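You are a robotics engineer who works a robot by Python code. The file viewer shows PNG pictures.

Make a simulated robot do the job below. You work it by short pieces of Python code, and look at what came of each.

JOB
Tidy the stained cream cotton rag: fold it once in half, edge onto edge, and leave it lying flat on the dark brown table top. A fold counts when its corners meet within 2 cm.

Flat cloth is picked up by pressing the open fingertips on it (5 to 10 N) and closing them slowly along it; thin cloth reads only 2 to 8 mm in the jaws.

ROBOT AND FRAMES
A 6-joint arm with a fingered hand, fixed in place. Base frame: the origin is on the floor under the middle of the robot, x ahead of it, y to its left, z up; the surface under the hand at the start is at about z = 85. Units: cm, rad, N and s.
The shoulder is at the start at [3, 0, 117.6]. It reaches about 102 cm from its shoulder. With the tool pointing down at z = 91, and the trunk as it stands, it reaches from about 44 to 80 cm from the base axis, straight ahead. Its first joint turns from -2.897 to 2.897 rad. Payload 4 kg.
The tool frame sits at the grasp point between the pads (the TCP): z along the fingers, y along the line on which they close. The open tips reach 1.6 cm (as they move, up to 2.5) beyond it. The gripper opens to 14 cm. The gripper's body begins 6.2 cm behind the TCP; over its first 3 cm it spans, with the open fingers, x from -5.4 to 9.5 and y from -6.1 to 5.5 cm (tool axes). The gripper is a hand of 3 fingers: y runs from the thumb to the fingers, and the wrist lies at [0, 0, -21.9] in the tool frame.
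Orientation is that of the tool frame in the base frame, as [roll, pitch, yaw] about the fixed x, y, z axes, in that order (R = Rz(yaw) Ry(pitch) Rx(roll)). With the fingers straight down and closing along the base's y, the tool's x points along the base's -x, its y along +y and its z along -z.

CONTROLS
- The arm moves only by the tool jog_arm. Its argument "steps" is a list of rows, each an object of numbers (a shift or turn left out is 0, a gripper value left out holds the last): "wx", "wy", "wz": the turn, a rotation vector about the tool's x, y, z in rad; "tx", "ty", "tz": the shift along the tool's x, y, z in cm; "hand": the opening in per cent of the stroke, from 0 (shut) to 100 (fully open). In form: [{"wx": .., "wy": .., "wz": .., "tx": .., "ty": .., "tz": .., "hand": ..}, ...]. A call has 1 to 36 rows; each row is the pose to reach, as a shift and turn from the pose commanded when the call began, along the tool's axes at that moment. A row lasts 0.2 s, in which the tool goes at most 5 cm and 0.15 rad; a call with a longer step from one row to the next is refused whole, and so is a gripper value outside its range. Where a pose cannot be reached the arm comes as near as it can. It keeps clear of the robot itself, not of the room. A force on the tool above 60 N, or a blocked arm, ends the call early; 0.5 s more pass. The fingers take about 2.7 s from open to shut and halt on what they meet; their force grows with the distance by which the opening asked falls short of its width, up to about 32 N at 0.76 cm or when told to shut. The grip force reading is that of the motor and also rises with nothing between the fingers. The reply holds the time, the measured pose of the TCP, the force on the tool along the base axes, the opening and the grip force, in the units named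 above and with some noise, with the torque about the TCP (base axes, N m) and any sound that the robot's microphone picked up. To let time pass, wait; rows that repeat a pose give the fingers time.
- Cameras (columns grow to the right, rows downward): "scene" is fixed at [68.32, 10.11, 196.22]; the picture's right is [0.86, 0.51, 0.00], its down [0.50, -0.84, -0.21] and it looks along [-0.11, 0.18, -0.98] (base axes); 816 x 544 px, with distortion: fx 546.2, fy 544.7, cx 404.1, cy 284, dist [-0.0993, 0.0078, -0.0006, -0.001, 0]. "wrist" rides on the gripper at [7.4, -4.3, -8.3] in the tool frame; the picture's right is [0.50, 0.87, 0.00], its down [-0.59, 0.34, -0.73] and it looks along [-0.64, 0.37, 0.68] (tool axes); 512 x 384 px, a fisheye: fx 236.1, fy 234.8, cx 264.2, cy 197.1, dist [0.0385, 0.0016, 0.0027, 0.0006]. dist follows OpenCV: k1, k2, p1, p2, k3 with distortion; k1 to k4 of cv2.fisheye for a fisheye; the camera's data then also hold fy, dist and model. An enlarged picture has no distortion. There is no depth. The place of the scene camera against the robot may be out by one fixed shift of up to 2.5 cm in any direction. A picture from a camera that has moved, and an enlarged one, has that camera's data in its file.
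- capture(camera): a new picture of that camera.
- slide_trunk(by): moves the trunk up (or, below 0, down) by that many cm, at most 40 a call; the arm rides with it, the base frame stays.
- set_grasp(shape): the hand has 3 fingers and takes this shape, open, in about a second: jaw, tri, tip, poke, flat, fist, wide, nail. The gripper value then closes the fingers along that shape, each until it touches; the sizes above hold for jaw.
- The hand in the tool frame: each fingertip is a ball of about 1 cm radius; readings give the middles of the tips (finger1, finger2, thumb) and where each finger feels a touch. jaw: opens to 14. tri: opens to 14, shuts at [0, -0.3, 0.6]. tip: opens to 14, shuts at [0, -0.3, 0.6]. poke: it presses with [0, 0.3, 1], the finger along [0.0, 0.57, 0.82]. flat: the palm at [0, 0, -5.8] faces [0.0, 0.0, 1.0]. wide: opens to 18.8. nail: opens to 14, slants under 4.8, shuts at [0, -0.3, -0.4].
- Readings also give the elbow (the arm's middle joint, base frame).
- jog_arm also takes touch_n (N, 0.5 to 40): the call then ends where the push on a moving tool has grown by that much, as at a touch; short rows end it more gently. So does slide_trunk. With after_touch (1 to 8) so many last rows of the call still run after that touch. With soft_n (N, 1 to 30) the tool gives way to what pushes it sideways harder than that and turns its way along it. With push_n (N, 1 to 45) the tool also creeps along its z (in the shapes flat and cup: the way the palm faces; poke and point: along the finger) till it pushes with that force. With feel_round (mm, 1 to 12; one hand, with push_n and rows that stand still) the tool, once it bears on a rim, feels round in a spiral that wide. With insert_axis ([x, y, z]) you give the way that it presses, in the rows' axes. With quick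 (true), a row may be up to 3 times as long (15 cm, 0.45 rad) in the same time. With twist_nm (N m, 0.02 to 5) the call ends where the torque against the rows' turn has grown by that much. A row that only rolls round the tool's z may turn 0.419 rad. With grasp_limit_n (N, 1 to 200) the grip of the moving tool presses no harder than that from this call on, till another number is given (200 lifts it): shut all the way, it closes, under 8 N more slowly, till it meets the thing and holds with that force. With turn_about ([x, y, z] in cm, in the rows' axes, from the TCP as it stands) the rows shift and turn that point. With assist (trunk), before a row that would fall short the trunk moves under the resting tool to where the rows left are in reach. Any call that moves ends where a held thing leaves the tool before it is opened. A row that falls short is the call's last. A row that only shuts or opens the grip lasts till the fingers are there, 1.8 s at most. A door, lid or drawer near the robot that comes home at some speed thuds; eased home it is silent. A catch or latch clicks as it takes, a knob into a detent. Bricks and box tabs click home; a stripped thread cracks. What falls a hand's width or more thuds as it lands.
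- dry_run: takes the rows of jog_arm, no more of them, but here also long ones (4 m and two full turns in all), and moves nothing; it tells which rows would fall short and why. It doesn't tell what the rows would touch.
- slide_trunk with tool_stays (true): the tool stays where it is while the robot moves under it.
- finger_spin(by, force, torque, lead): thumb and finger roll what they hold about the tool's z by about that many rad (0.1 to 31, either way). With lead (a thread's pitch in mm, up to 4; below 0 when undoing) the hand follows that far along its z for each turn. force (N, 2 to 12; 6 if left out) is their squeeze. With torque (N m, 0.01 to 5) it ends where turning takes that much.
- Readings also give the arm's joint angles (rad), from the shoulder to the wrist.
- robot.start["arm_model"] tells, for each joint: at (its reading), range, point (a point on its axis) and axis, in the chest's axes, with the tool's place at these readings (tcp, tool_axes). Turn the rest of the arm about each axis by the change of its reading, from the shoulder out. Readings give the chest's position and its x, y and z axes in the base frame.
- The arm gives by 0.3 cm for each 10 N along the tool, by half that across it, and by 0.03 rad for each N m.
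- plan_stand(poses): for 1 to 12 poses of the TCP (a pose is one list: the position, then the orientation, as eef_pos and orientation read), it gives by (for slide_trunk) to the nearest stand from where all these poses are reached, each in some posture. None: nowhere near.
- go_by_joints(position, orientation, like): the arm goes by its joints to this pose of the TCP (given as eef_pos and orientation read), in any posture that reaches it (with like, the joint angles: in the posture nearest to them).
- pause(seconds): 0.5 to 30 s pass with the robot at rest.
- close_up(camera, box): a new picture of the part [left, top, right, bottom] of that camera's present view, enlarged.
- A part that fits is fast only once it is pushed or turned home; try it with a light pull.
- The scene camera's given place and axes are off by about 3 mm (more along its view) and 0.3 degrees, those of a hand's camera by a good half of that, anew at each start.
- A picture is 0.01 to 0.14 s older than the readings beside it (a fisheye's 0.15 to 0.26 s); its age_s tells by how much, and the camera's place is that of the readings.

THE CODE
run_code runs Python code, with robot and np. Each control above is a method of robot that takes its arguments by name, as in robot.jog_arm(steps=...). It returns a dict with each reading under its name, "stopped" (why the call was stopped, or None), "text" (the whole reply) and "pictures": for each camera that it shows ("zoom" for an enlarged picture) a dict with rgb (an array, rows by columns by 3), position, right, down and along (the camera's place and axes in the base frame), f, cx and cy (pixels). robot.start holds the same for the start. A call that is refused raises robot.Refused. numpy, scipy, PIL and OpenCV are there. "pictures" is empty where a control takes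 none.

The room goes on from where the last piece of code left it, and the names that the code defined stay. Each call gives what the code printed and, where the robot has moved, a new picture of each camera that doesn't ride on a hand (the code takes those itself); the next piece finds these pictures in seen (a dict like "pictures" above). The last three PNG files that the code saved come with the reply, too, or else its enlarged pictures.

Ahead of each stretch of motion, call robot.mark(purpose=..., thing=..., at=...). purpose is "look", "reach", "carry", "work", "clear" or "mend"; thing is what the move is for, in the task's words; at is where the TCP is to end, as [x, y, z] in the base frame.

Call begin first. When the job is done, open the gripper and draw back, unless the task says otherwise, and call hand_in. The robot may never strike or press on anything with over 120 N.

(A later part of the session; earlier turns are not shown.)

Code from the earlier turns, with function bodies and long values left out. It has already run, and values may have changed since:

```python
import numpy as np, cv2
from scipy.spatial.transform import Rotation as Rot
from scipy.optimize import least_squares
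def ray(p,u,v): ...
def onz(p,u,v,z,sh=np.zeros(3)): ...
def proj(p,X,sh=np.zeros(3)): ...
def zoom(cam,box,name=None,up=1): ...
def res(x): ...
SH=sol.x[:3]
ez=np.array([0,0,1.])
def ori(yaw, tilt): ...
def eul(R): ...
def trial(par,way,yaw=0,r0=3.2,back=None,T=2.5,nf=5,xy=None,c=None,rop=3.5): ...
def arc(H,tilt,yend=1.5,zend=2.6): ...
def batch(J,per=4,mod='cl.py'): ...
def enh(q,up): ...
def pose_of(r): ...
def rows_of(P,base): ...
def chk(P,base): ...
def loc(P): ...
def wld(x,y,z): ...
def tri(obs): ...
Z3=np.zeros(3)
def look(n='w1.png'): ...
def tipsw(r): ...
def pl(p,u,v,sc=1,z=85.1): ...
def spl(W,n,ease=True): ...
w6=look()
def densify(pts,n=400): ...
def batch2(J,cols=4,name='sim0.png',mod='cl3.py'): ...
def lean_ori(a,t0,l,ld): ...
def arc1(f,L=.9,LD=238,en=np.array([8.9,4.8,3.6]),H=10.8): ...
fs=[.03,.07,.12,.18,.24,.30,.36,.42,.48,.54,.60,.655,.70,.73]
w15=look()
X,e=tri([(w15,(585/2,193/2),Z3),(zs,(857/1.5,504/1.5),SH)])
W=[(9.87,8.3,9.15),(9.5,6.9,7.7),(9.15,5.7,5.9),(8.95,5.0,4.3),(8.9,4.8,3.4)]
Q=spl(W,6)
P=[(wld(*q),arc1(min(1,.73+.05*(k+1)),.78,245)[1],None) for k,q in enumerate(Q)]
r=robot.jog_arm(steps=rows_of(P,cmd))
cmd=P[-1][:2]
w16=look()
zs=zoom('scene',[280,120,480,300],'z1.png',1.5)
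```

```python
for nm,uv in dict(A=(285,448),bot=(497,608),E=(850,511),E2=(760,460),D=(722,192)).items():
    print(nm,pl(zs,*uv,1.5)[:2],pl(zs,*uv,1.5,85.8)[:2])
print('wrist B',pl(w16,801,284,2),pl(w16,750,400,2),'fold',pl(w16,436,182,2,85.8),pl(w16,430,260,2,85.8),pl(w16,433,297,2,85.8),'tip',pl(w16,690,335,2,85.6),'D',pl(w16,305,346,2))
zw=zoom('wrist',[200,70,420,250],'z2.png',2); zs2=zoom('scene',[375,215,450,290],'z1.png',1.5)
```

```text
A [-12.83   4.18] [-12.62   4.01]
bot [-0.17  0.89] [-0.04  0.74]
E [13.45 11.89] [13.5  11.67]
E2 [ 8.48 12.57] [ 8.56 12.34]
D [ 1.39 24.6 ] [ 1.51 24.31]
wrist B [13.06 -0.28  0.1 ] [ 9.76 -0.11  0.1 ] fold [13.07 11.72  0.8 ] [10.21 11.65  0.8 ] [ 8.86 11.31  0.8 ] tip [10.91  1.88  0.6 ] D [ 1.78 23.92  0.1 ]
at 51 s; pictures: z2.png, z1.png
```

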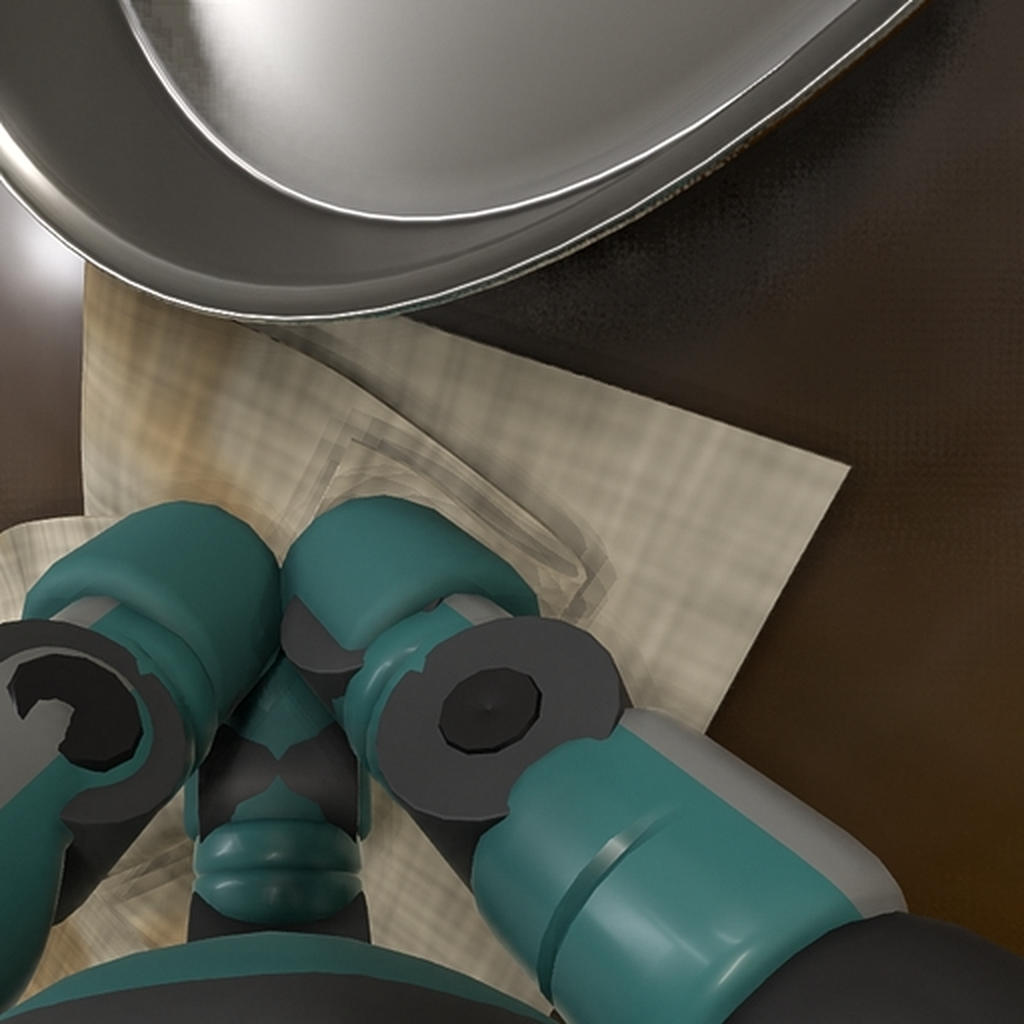

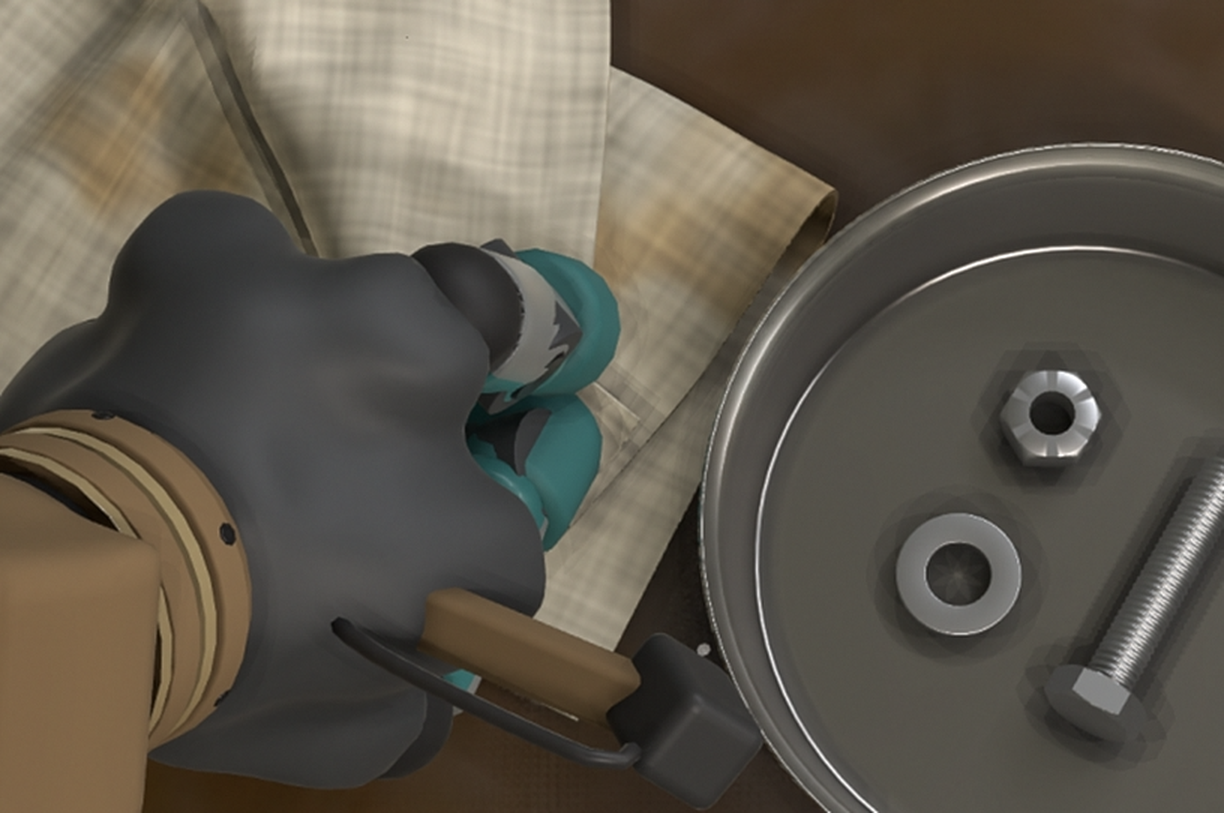

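```python
def tips_tool(h):
    rr=1+7*h/100; return np.array([[.866*rr,.5*rr,.58],[-.866*rr,.5*rr,.58],[0,-rr,.58]])
def by_fingers(m,R,h):
    t=tips_tool(h)[:2].mean(0); return wld(*m)-R@t
ld=np.radians(245); P=[]
seq=[((9.3,5.05,2.35),.78,-.48,None),((9.5,5.25,2.2),.77,-.48,None),((9.5,5.1,2.05),.75,-.48,12),((9.55,4.7,1.9),.72,-.48,20),
     ((9.8,3.5,1.85),.66,-.48,20),((10.15,2.1,1.8),.6,-.48,20),((10.5,.7,1.8),.54,-.48,20),((10.8,-.7,1.8),.48,-.48,20),((11,-2,2.1),.43,-.48,20),((10.9,-2.7,3.4),.38,-.48,20),((10.4,-2.7,5.4),.32,-.48,20),((9.6,-2,7.4),.26,-.48,20)]
for m,l,a,h in seq:
    R=lean_ori(a,0,l,ld); P.append((by_fingers(m,R,h or 2),R,None if h is None else float(h)))
print(chk(P,cmd),np.array([loc(q[0]) for q in P]))
d=robot.dry_run(steps=rows_of(P,cmd))['text']; print(d)
if d.startswith('every'):
    robot.mark(purpose='clear',thing='right far corner of the rag',at=[float(v) for v in P[-1][0]])
    r=robot.jog_arm(steps=rows_of(P,cmd)); cmd=P[-1][:2]; print(r['text']); print(loc(r['eef_pos'])); print(tipsw(r))
    w17=look(); zs=zoom('scene',[280,120,480,300],'z1.png',1.5); zw=zoom('wrist',[130,40,400,280],'z2.png',2)
```

```text
(np.float64(2.22091422500708), 0.06000000000000008) [[ 9.32  5.04  3.16]
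 [ 9.52  5.24  3.01]
 [ 9.65  5.33  3.1 ]
 [ 9.82  5.15  3.13]
 [10.1   4.01  3.04]
 [10.48  2.68  2.96]
 [10.86  1.34  2.91]
 [11.18 -0.    2.87]
 [11.41 -1.25  3.13]
 [11.33 -1.91  4.38]
 [10.85 -1.86  6.33]
 [10.07 -1.11  8.27]]
every row is in reach
fingertips at the last pose, as now bent (base frame): [[56.4, 28.5, 92.4], [54.6, 29.2, 92.4], [56.0, 30.3, 92.8]]
time_s: 53.6
eef_pos: [55.57, 29.24, 93.25]
orientation: [-2.875, 0.01, -0.337]
force: [0.4, 0.4, 0.0]
wrist_torque: [0.02, 0.01, 0.01]
finger_gap: 2.87
gripper_force: 0.0
shape: jaw
fingertips: [[2.15, 1.17, 0.48], [-2.07, 1.19, 0.59], [0.01, -2.46, 0.51]]
joint angles: [-0.435, 0.834, 0.0, 2.534, 0.201, 1.395, 2.327]
elbow: [27.58, 11.36, 142.06]
joints allow a turn about the tool's z of: [0.524, -5.236]
trunk travel left (down, up): [-17.5, 41.5]
chest position: [0.11, 0.09, 117.51]
chest axes: [[1.0, 0.0, -0.0003], [0.0, 1.0, -0.0003], [0.0003, 0.0003, 1.0]]
[10.12 -1.06  8.25]
[[11.56 -2.93  7.46]
 [ 7.81 -0.99  7.39]
 [11.27  1.16  8.41]]
at 54 s; pictures: scene, w1.png, z1.png, z2.png
```

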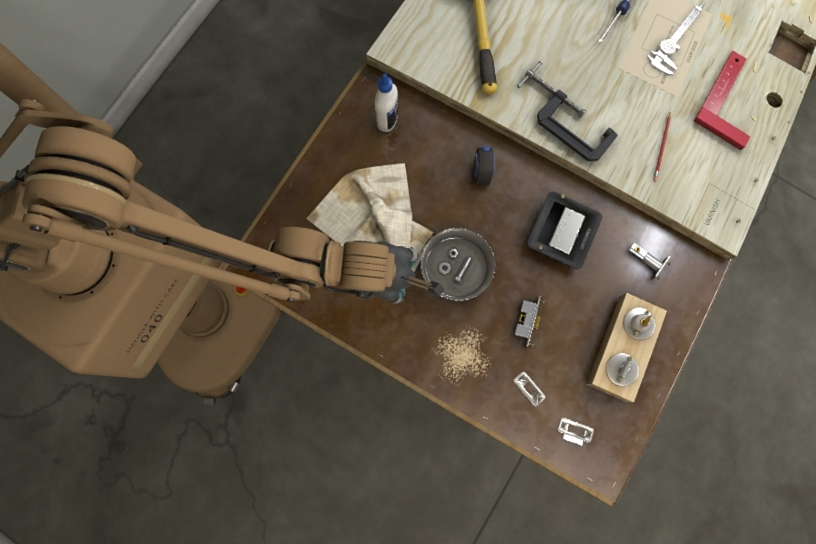

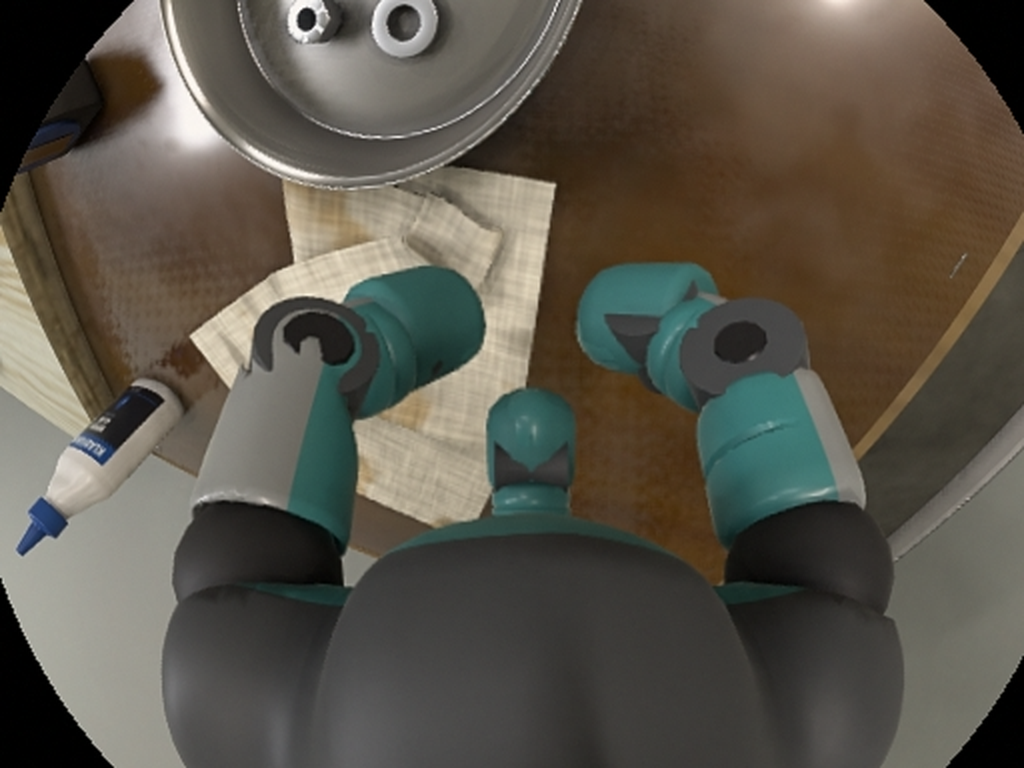

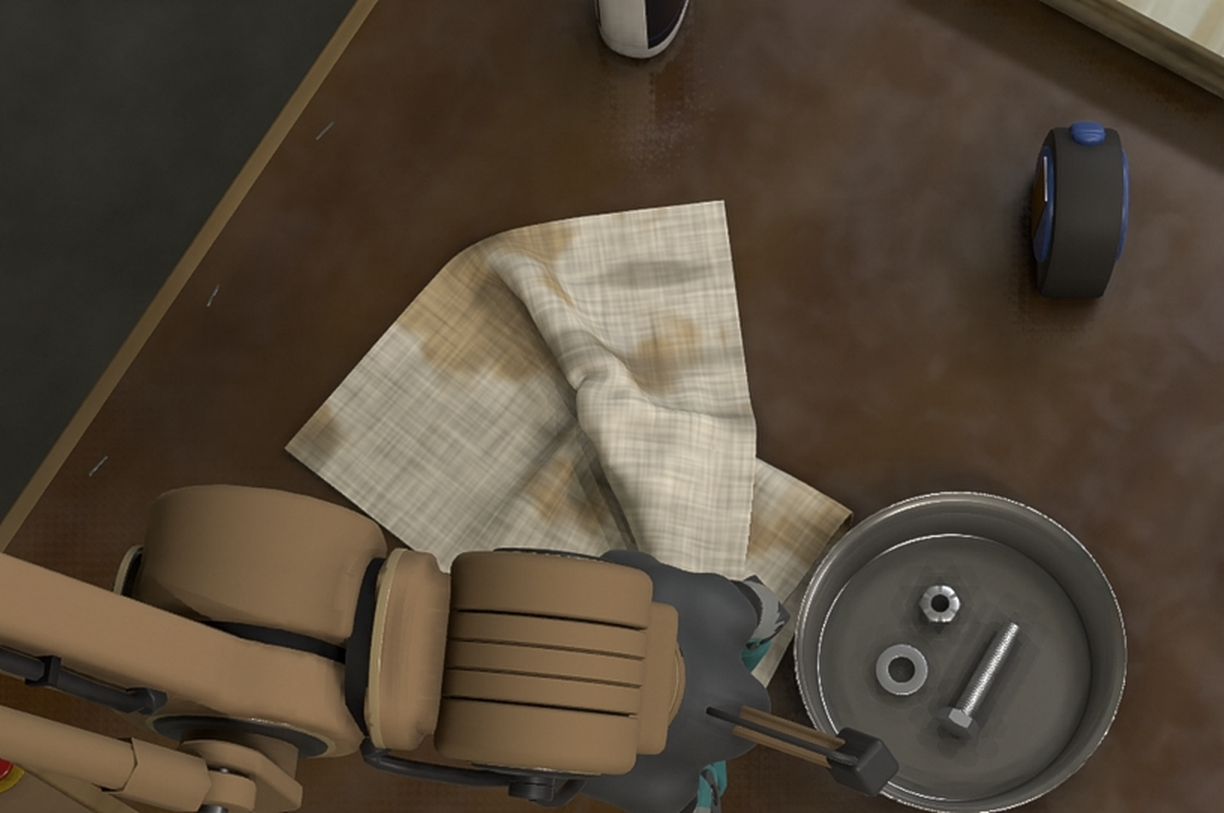

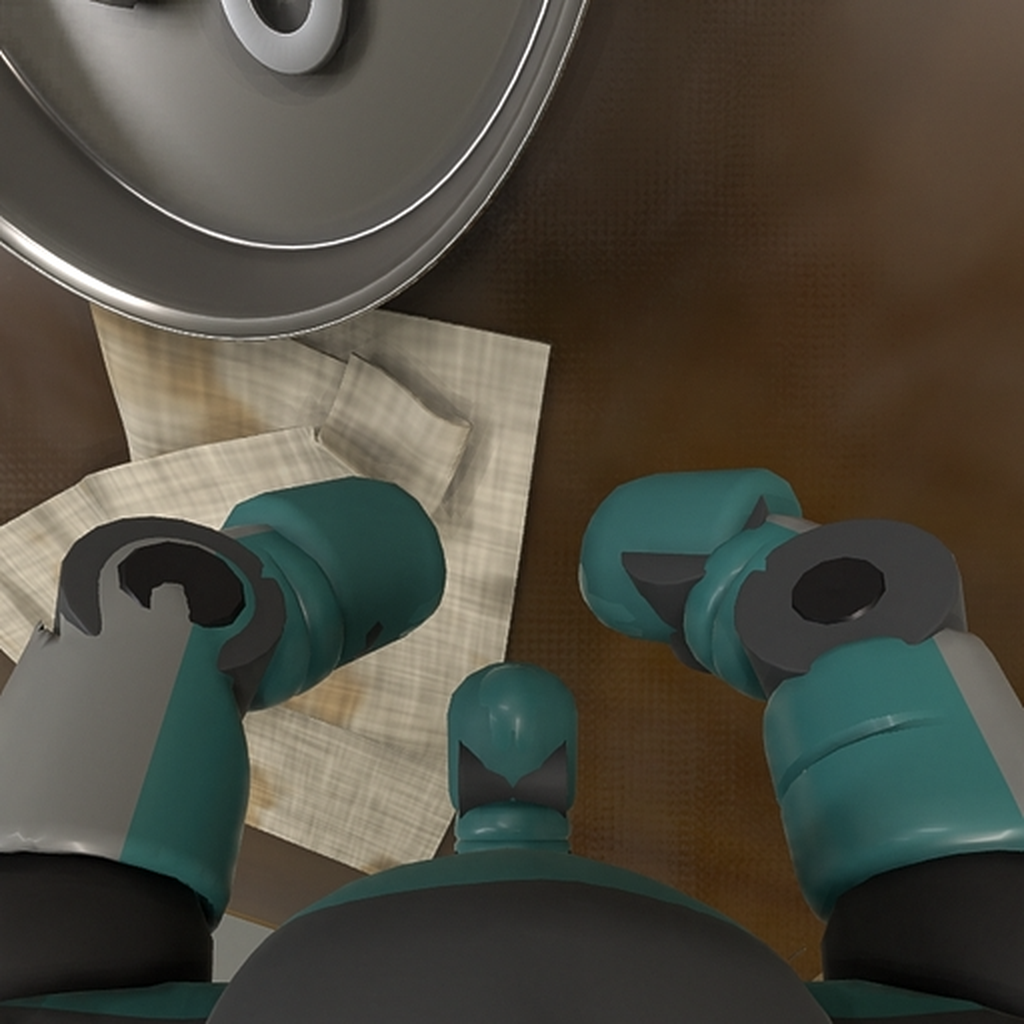

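```python
zw=zoom('wrist',[180,80,270,160],'z2.png',2); zs2=zoom('scene',[335,150,425,250],'z1.png',1.6)
for nm,uv in dict(B=(555,183),tip=(430,194),kink=(500,233),kink2=(484,282),pleat=(403,238),E=(283,182),fold2=(294,262),D=(190,336)).items():
    print(nm,pl(w17,*uv,2)[:2],pl(w17,*uv,2,85.6)[:2])
for nm,uv in dict(A=(285,448),D=(723,200),f1=(735,300),f2=(752,410),f3=(756,458),f4=(748,560),s1=(600,213),s2=(500,233),s3=(445,268),h0=(490,258),h1=(540,320),h2=(577,395),h3=(605,470),h4=(635,545),E=(851,512)).items():
    print(nm,pl(zs,*uv,1.5)[:2],pl(zs,*uv,1.5,86.1)[:2])
```

```text
B [13.07  0.02] [13.21 -0.06]
tip [12.11  4.99] [12.28  4.76]
kink [10.76  2.04] [10.97  1.9 ]
kink2 [8.44 2.68] [8.71 2.52]
pleat [10.04  6.35] [10.26  6.08]
E [12.4  12.43] [12.55 11.99]
fold2 [ 8.25 12.69] [ 8.52 12.23]
D [ 1.86 23.92] [ 2.32 23.14]
A [-12.83   4.18] [-12.53   3.94]
D [ 1.6  24.23] [ 1.78 23.81]
f1 [ 4.19 19.64] [ 4.34 19.26]
f2 [ 7.14 14.75] [ 7.27 14.42]
f3 [ 8.27 12.58] [ 8.38 12.27]
f4 [9.89 7.73] [10.    7.46]
s1 [-3.71 21.24] [-3.48 20.84]
s2 [-7.81 18.35] [-7.55 17.98]
s3 [-9.54 15.62] [-9.27 15.28]
h0 [-7.73 16.96] [-7.47 16.61]
h1 [-4.17 14.97] [-3.94 14.63]
h2 [-0.96 12.14] [-0.76 11.83]
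h3 [1.81 9.19] [1.99 8.9 ]
h4 [4.63 6.31] [4.78 6.05]
E [13.51 11.86] [13.58 11.55]
at 54 s; pictures: z2.png, z1.png
```

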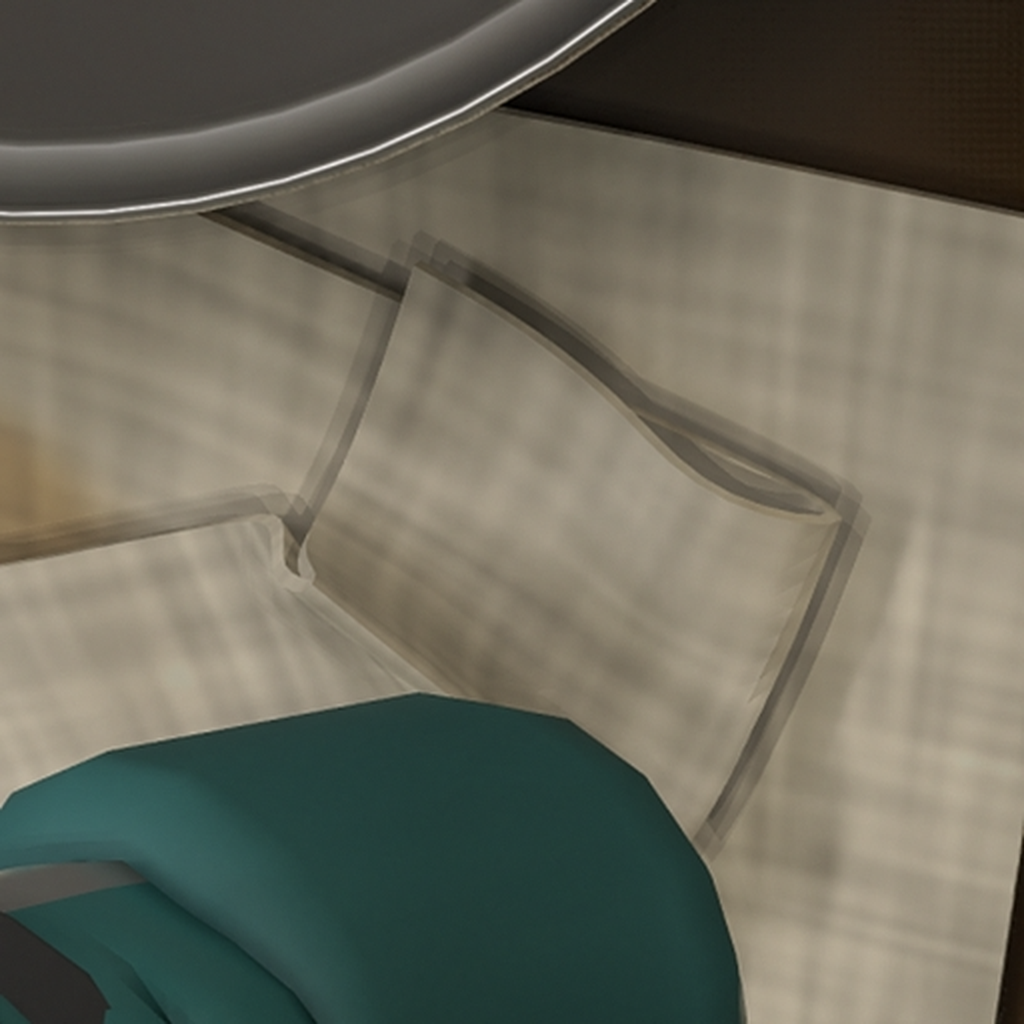

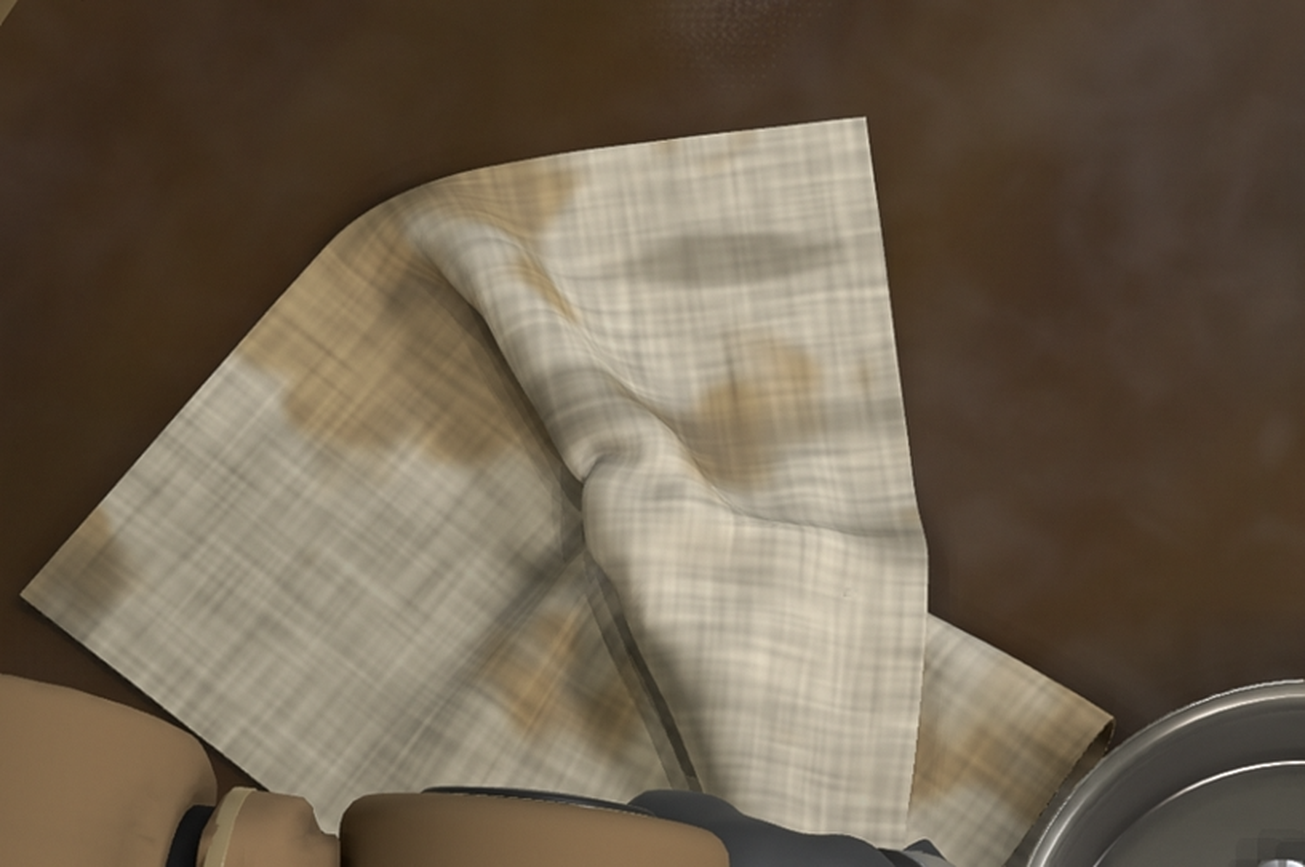

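```python
rim=[(w17,[(162,2),(172,50),(205,110),(255,160),(310,184),(360,188),(420,176),(480,140),(540,78),(582,2)],2,Z3),
     (w15,[(530,40),(545,110),(590,190),(660,243),(740,271),(820,274),(900,254),(970,205),(1020,145)],2,Z3),
     (zs,[(794,655),(812,580),(870,517),(960,491),(1050,515),(1110,585),(1127,660),(1105,740),(840,765)],1.5,SH)]
def rres(x):
    return [np.linalg.norm(loc(onz(p,u/s,v/s,85+x[2],sh))[:2]-x[:2])-x[3] for p,pts,s,sh in rim for u,v in pts]
so=least_squares(rres,[20.9,6.1,5,7.5]); print('bowl',so.x,np.std(so.fun)); BOWL=so.x
Rt_=np.array([[.50,.87,0],[-.59,.34,-.73],[-.64,.37,.68]]); wt=dict(w6); wt.update(position=np.array([7.4,-4.3,-8.3]),right=Rt_[0],down=Rt_[1],along=Rt_[2])
a=np.radians(30); nrm=np.array([np.sin(a),-np.cos(a),0]); rad=np.array([np.cos(a),np.sin(a),0])
for nm,uv,off in (('34% disc',(784,331),1.),('34% outer',(851,330),.8),('34% prox outer',(880,490),0),('52% disc',(848,326),1.),('52% outer',(914,330),.8),('52% prox',(910,480),0),('0% disc',(641,396),1.)):
    d=ray(wt,uv[0]/2,uv[1]/2); t=(off-wt['position']@nrm)/(d@nrm); X=wt['position']+t*d; print(nm,round(X@rad,2),round(X[2],2))
```

```text
bowl [21.    6.46  3.83  7.63] 0.07746646407367623
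34% disc 5.76 -2.37
34% outer 6.91 -2.74
34% prox outer 6.25 -5.32
52% disc 6.82 -2.8
52% outer 7.91 -3.25
52% prox 6.77 -5.35
0% disc 2.91 -2.61
at 54 s; pictures: none, as the robot has not moved
```

```python
def pair_pose(i,j,Pi,Pj,lean):
    Pi,Pj=wld(*Pi),wld(*Pj); d=np.linalg.norm(Pj-Pi); h=(d/np.sqrt(3)-1)/7*100; T=tips_tool(h); k=3-i-j
    u=(T[j]-T[i])/np.linalg.norm(T[j]-T[i]); w=np.array([0,0,-1.]); Ft=np.stack([u,np.cross(w,u),w],1)
    U=(Pj-Pi)/d; Wv=ez-(ez@U)*U; Wv/=np.linalg.norm(Wv); R=np.stack([U,np.cross(Wv,U),Wv],1)@Ft.T
    best=max((Rot.from_rotvec(U*s*lean).as_matrix()@R for s in (1,-1)),key=lambda Q:(Q@(T[k]-T[i]))[2]*(1 if lean>=0 else -1))
    return Pi-best@T[i],best,float(h)
from scipy.spatial.transform import Slerp
def glide(start,end,via,n,h0=None,hn=None):
    # smooth path through rag-frame via points, turning and opening on the way
    Q=spl([loc(start[0])]+[np.array(v,float) for v in via]+[loc(end[0])],n); S=Slerp([0,1],Rot.from_matrix([start[1],end[1]])); out=[]
    for k,q in enumerate(Q):
        f=min(1,(k+1)/(n-1)); h=None
        if h0 is not None: h=float(h0+(end[2]-h0)*min(1,(k+1)/(hn or n-1)))
        out.append((wld(*q),S(f).as_matrix(),h))
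    return out
def bowl_gap(p,R,h):
    T=tips_tool(h); pts=[]
    for t in T:
        u=np.r_[t[:2],0]/np.linalg.norm(t[:2]); pts+=[t+f*(u*2.0+[0,0,-3.3]) for f in (0,.33,.66,1)]
    X=loc(np.array(pts)@R.T+p); rr=np.linalg.norm(X[:,:2]-BOWL[:2],axis=1); zc=np.clip(X[:,2],0,BOWL[2])
    return float(np.min(np.hypot(np.maximum(rr-(BOWL[3]-.25*(BOWL[2]-zc)),0),X[:,2]-zc))-1.2)
an=np.array([10.1,.95,1.15]); t0=np.array([10.8,8.8,1.27]); G=pair_pose(0,2,an,t0,.1)
print(loc(G[0]),G[2],loc(tips_tool(G[2])@G[1].T+G[0]),bowl_gap(*G))
hv=(G[0]+ez*1.3,G[1],G[2])
P=glide(cmd,hv,[loc(G[0])+[.3,-2,5.2]],7,20,5); print(chk(P,cmd),[round(bowl_gap(*q),1) for q in P])
P2=[(G[0]+ez*z,G[1],None) for z in (.9,.55,.3,.1,-.1,-.3,-.5)]
d=robot.dry_run(steps=rows_of(P+P2,cmd))['text']; print(d)
if d.startswith('every') and min(bowl_gap(*q) for q in P+[G])>.4:
    robot.mark(purpose='mend',thing='right end of the fold',at=[float(v) for v in G[0]])
    r=robot.jog_arm(steps=rows_of(P,cmd)); cmd=P[-1][:2]; print(tipsw(r))
    r=robot.jog_arm(steps=rows_of(P2,cmd),touch_n=3); print(r['text']); print(tipsw(r))
    w18=look(); zs=zoom('scene',[280,120,480,300],'z1.png',1.5)
```

```text
[8.25 5.06 2.01] 50.72443667466388 [[10.1   0.95  1.15]
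 [ 3.68  5.47  1.89]
 [10.8   8.8   1.27]] 0.8414539750359216
(np.float64(1.4400415491330392), 0.05494784974674619) [4.2, 3.8, 3.3, 2.6, 1.8, 1.4, 1.2]
every row is in reach
fingertips at the last pose, as now bent (base frame): [[54.2, 33.1, 85.8], [50.5, 35.0, 86.1], [54.0, 37.2, 85.8]]
[[10.03  1.16  2.61]
 [ 3.66  5.59  3.27]
 [10.79  9.09  2.74]]
time_s: 57.3
eef_pos: [52.93, 34.98, 87.13]
orientation: [3.105, 0.093, -0.472]
force: [-0.9, 0.8, 1.6]
wrist_torque: [-0.1, -0.04, -0.03]
finger_gap: 7.02
gripper_force: 0.1
shape: jaw
fingertips: [[3.93, 2.22, 0.48], [-3.92, 2.34, 0.54], [-0.05, -4.62, 0.45]]
joint angles: [-0.59, 1.065, 0.0, 2.47, 0.063, 1.648, 2.632]
elbow: [29.59, 17.61, 135.45]
joints allow a turn about the tool's z of: [0.349, -5.585]
trunk travel left (down, up): [-17.5, 41.5]
chest position: [0.08, 0.08, 117.51]
chest axes: [[1.0, 0.0, -0.0001], [0.0, 1.0, -0.0002], [0.0001, 0.0002, 1.0]]
stopped in row 7: the force on the tool changed by as much as was asked; the commanded pose now lies on the row's line, as far along as the tool got
[[10.19  0.94  1.37]
 [ 3.71  5.32  2.04]
 [10.85  8.82  1.52]]
at 57 s; pictures: scene, w1.png, z1.png
```

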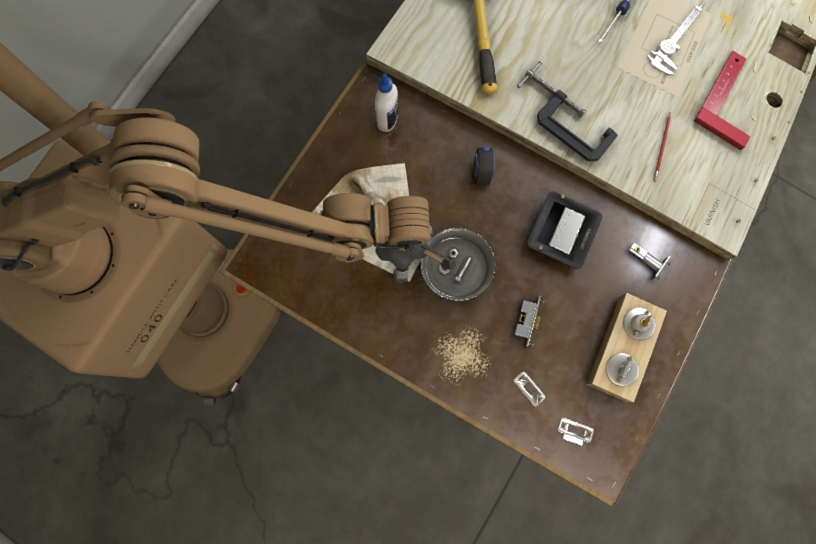

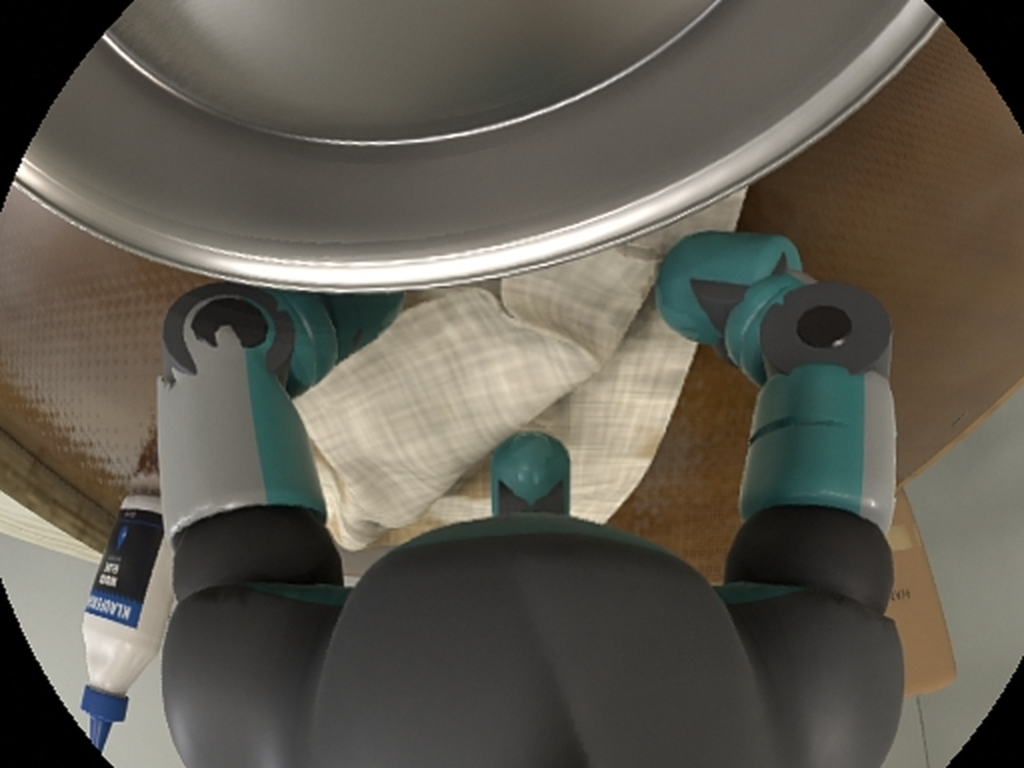

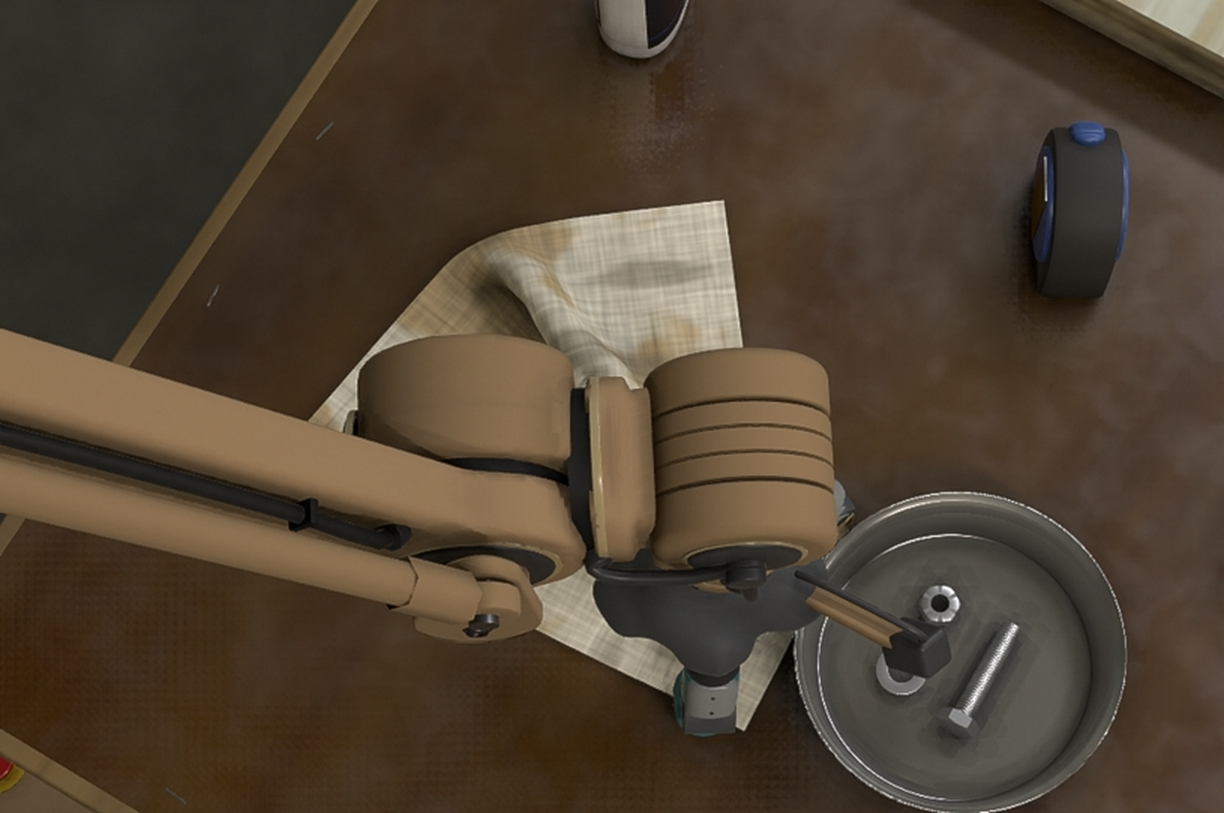

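```python
u=(t0-an)/np.linalg.norm(t0-an); u[2]=0
P=[(G[0],G[1],None)]*2+[pair_pose(0,2,an,t0+u*s,.1) for s in (.35,.7,1.05,1.4,1.7)]
print([q[2] for q in P])
r=robot.jog_arm(steps=rows_of(P,G[:2]),push_n=6); print(r['text']); print(tipsw(r))
w19=look(); zs=zoom('scene',[280,120,480,300],'z1.png',1.5)
```

```text
[None, None, 53.61053313966914, 56.49665572696866, 59.38280136637118, 62.26896745065316, 64.74283866883897]
time_s: 59.2
eef_pos: [52.39, 36.04, 87.09]
orientation: [3.101, 0.087, -0.47]
force: [-1.6, 0.4, 5.3]
wrist_torque: [-0.22, -0.16, -0.02]
finger_gap: 9.11
gripper_force: 0.1
shape: jaw
fingertips: [[5.29, 3.01, 0.5], [-4.82, 2.81, 0.5], [-0.01, -5.54, 0.49]]
touch: [[5.71, 2.64, 1.71], -, -]
joint angles: [-0.609, 1.065, 0.0, 2.468, 0.058, 1.648, 2.651]
elbow: [28.99, 18.16, 135.25]
joints allow a turn about the tool's z of: [0.349, -5.585]
trunk travel left (down, up): [-17.5, 41.5]
chest position: [0.06, 0.08, 117.51]
chest axes: [[1.0, 0.0, 0.0001], [0.0, 1.0, -0.0001], [-0.0001, 0.0001, 1.0]]
[[10.47  0.64  1.25]
 [ 2.32  6.56  2.12]
 [11.   10.68  1.38]]
at 59 s; pictures: scene, w1.png, z1.png
```

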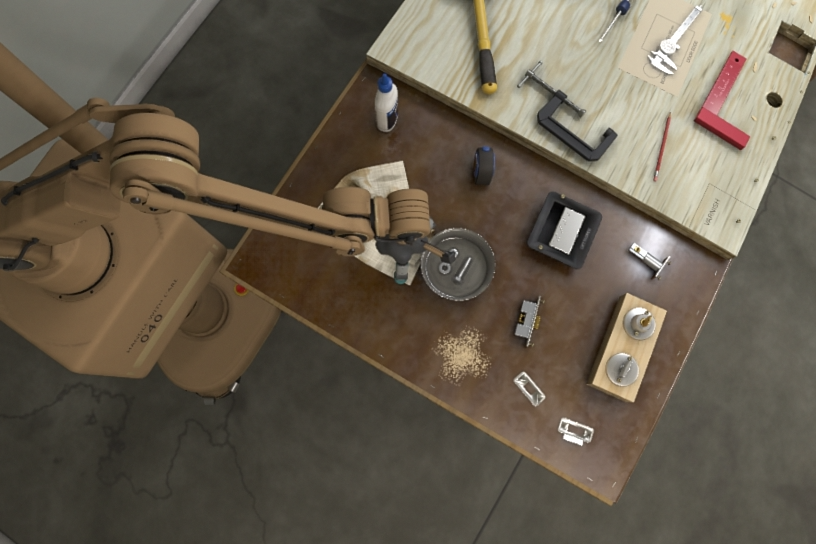

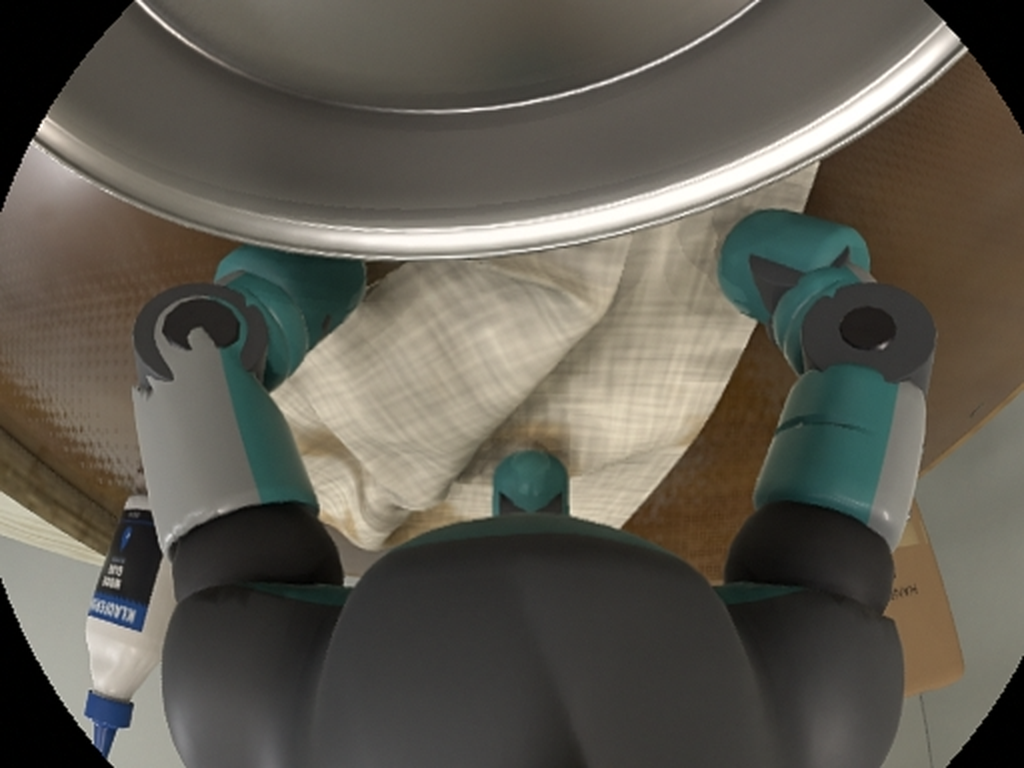

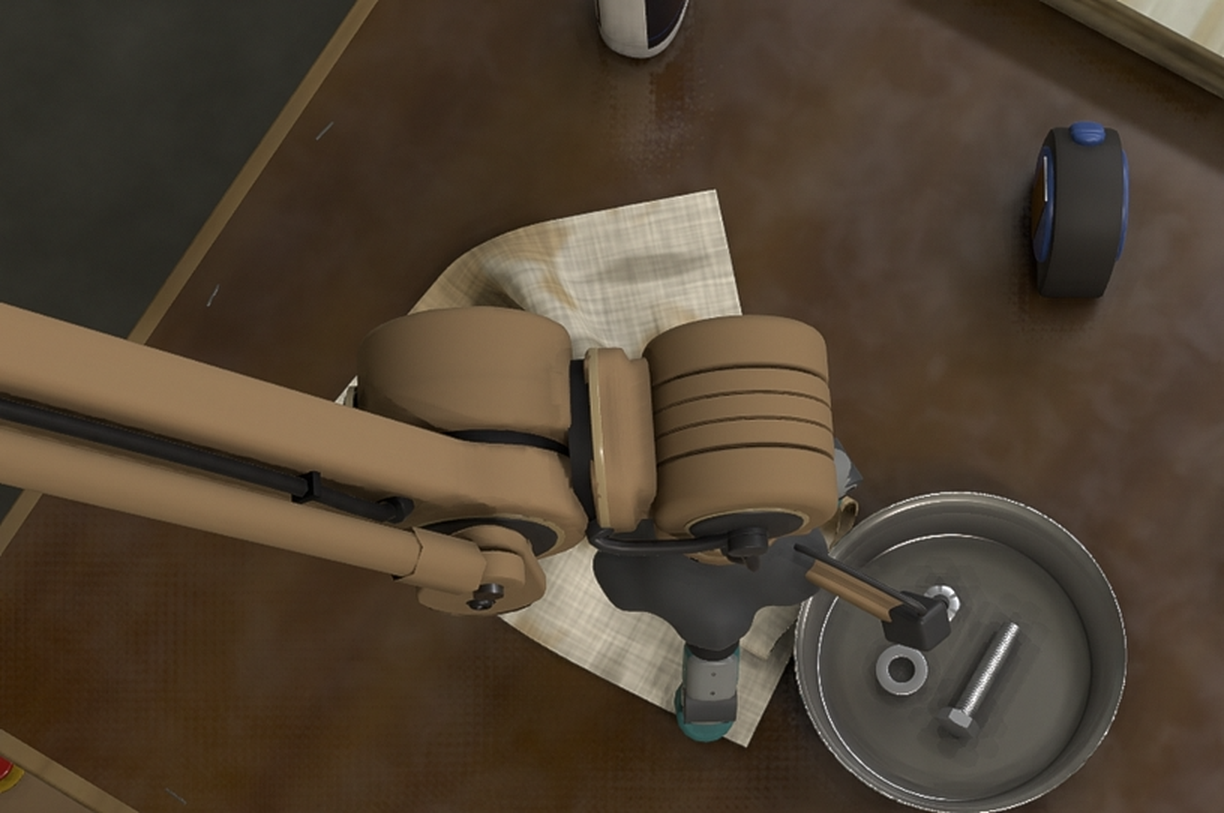

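```python
p,R=pose_of(r); cmd=(p+R[:,2]*.15,R)
G2=pair_pose(2,0,(-4.6,10.2,1.3),(3.2,11.0,1.55),.25); print(loc(G2[0]),G2[2],loc(tips_tool(G2[2])@G2[1].T+G2[0]))
hv=(G2[0]+ez*4.5,G2[1],G2[2])
p_=loc(cmd[0]); up=[(wld(*(p_+d)),cmd[1],None) for d in ([0,0,.7],[-.2,0,2.0],[-.7,0,3.6])]
P=up+glide(up[-1],hv,[(4.5,6.8,7.6)],14,64.7,5)
P=[(a,b,(c if k<8 else None)) for k,(a,b,c) in enumerate(P)]
print(chk(P,cmd),[round(bowl_gap(q[0],q[1],q[2] or 60),1) for q in P])
d=robot.dry_run(steps=rows_of(P,cmd))['text']; print(d)
if d.startswith('every') and chk(P,cmd)[1]<.15:
    robot.mark(purpose='mend',thing='ridge in the rag',at=[float(v) for v in G2[0]])
    r=robot.jog_arm(steps=rows_of(P,cmd)); cmd=P[-1][:2]; print(r['text']); print(tipsw(r))
    w20=look(); zs=zoom('scene',[280,120,480,300],'z1.png',1.5)
```

```text
[-0.53  8.56  2.55] 50.41795350715771 [[ 3.2  11.    1.55]
 [-0.08  4.05  3.1 ]
 [-4.6  10.2   1.3 ]]
(np.float64(1.6763054614240154), 0.13541285883192297) [1.7, 2.1, 2.9, 3.6, 3.4, 3.5, 3.8, 4.2, 4.0, 4.3, 4.8, 5.4, 6.1, 7.0, 8.0, 9.0, 9.3]
every row is in reach
fingertips at the last pose, as now bent (base frame): [[48.4, 41.2, 91.0], [45.1, 31.8, 92.9], [38.6, 38.6, 90.8]]
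time_s: 63.1
eef_pos: [43.85, 37.32, 92.09]
orientation: [2.994, 0.192, 1.272]
force: [-0.4, 0.2, 0.1]
wrist_torque: [-0.02, 0.01, 0.01]
finger_gap: 6.93
gripper_force: 0.1
shape: jaw
fingertips: [[3.92, 2.3, 0.62], [-3.88, 2.32, 0.57], [-0.07, -4.44, 0.59]]
joint angles: [-0.824, 0.878, 0.0, 2.527, -0.216, 1.677, 1.096]
elbow: [21.96, 20.64, 140.81]
joints allow a turn about the tool's z of: [1.92, -4.014]
trunk travel left (down, up): [-17.5, 41.5]
chest position: [0.07, 0.1, 117.51]
chest axes: [[1.0, 0.0, 0.0], [0.0, 1.0, -0.0003], [0.0, 0.0003, 1.0]]
[[ 3.38 11.    6.07]
 [ 0.15  4.07  7.61]
 [-4.4  10.11  5.89]]
at 63 s; pictures: scene, w1.png, z1.png
```

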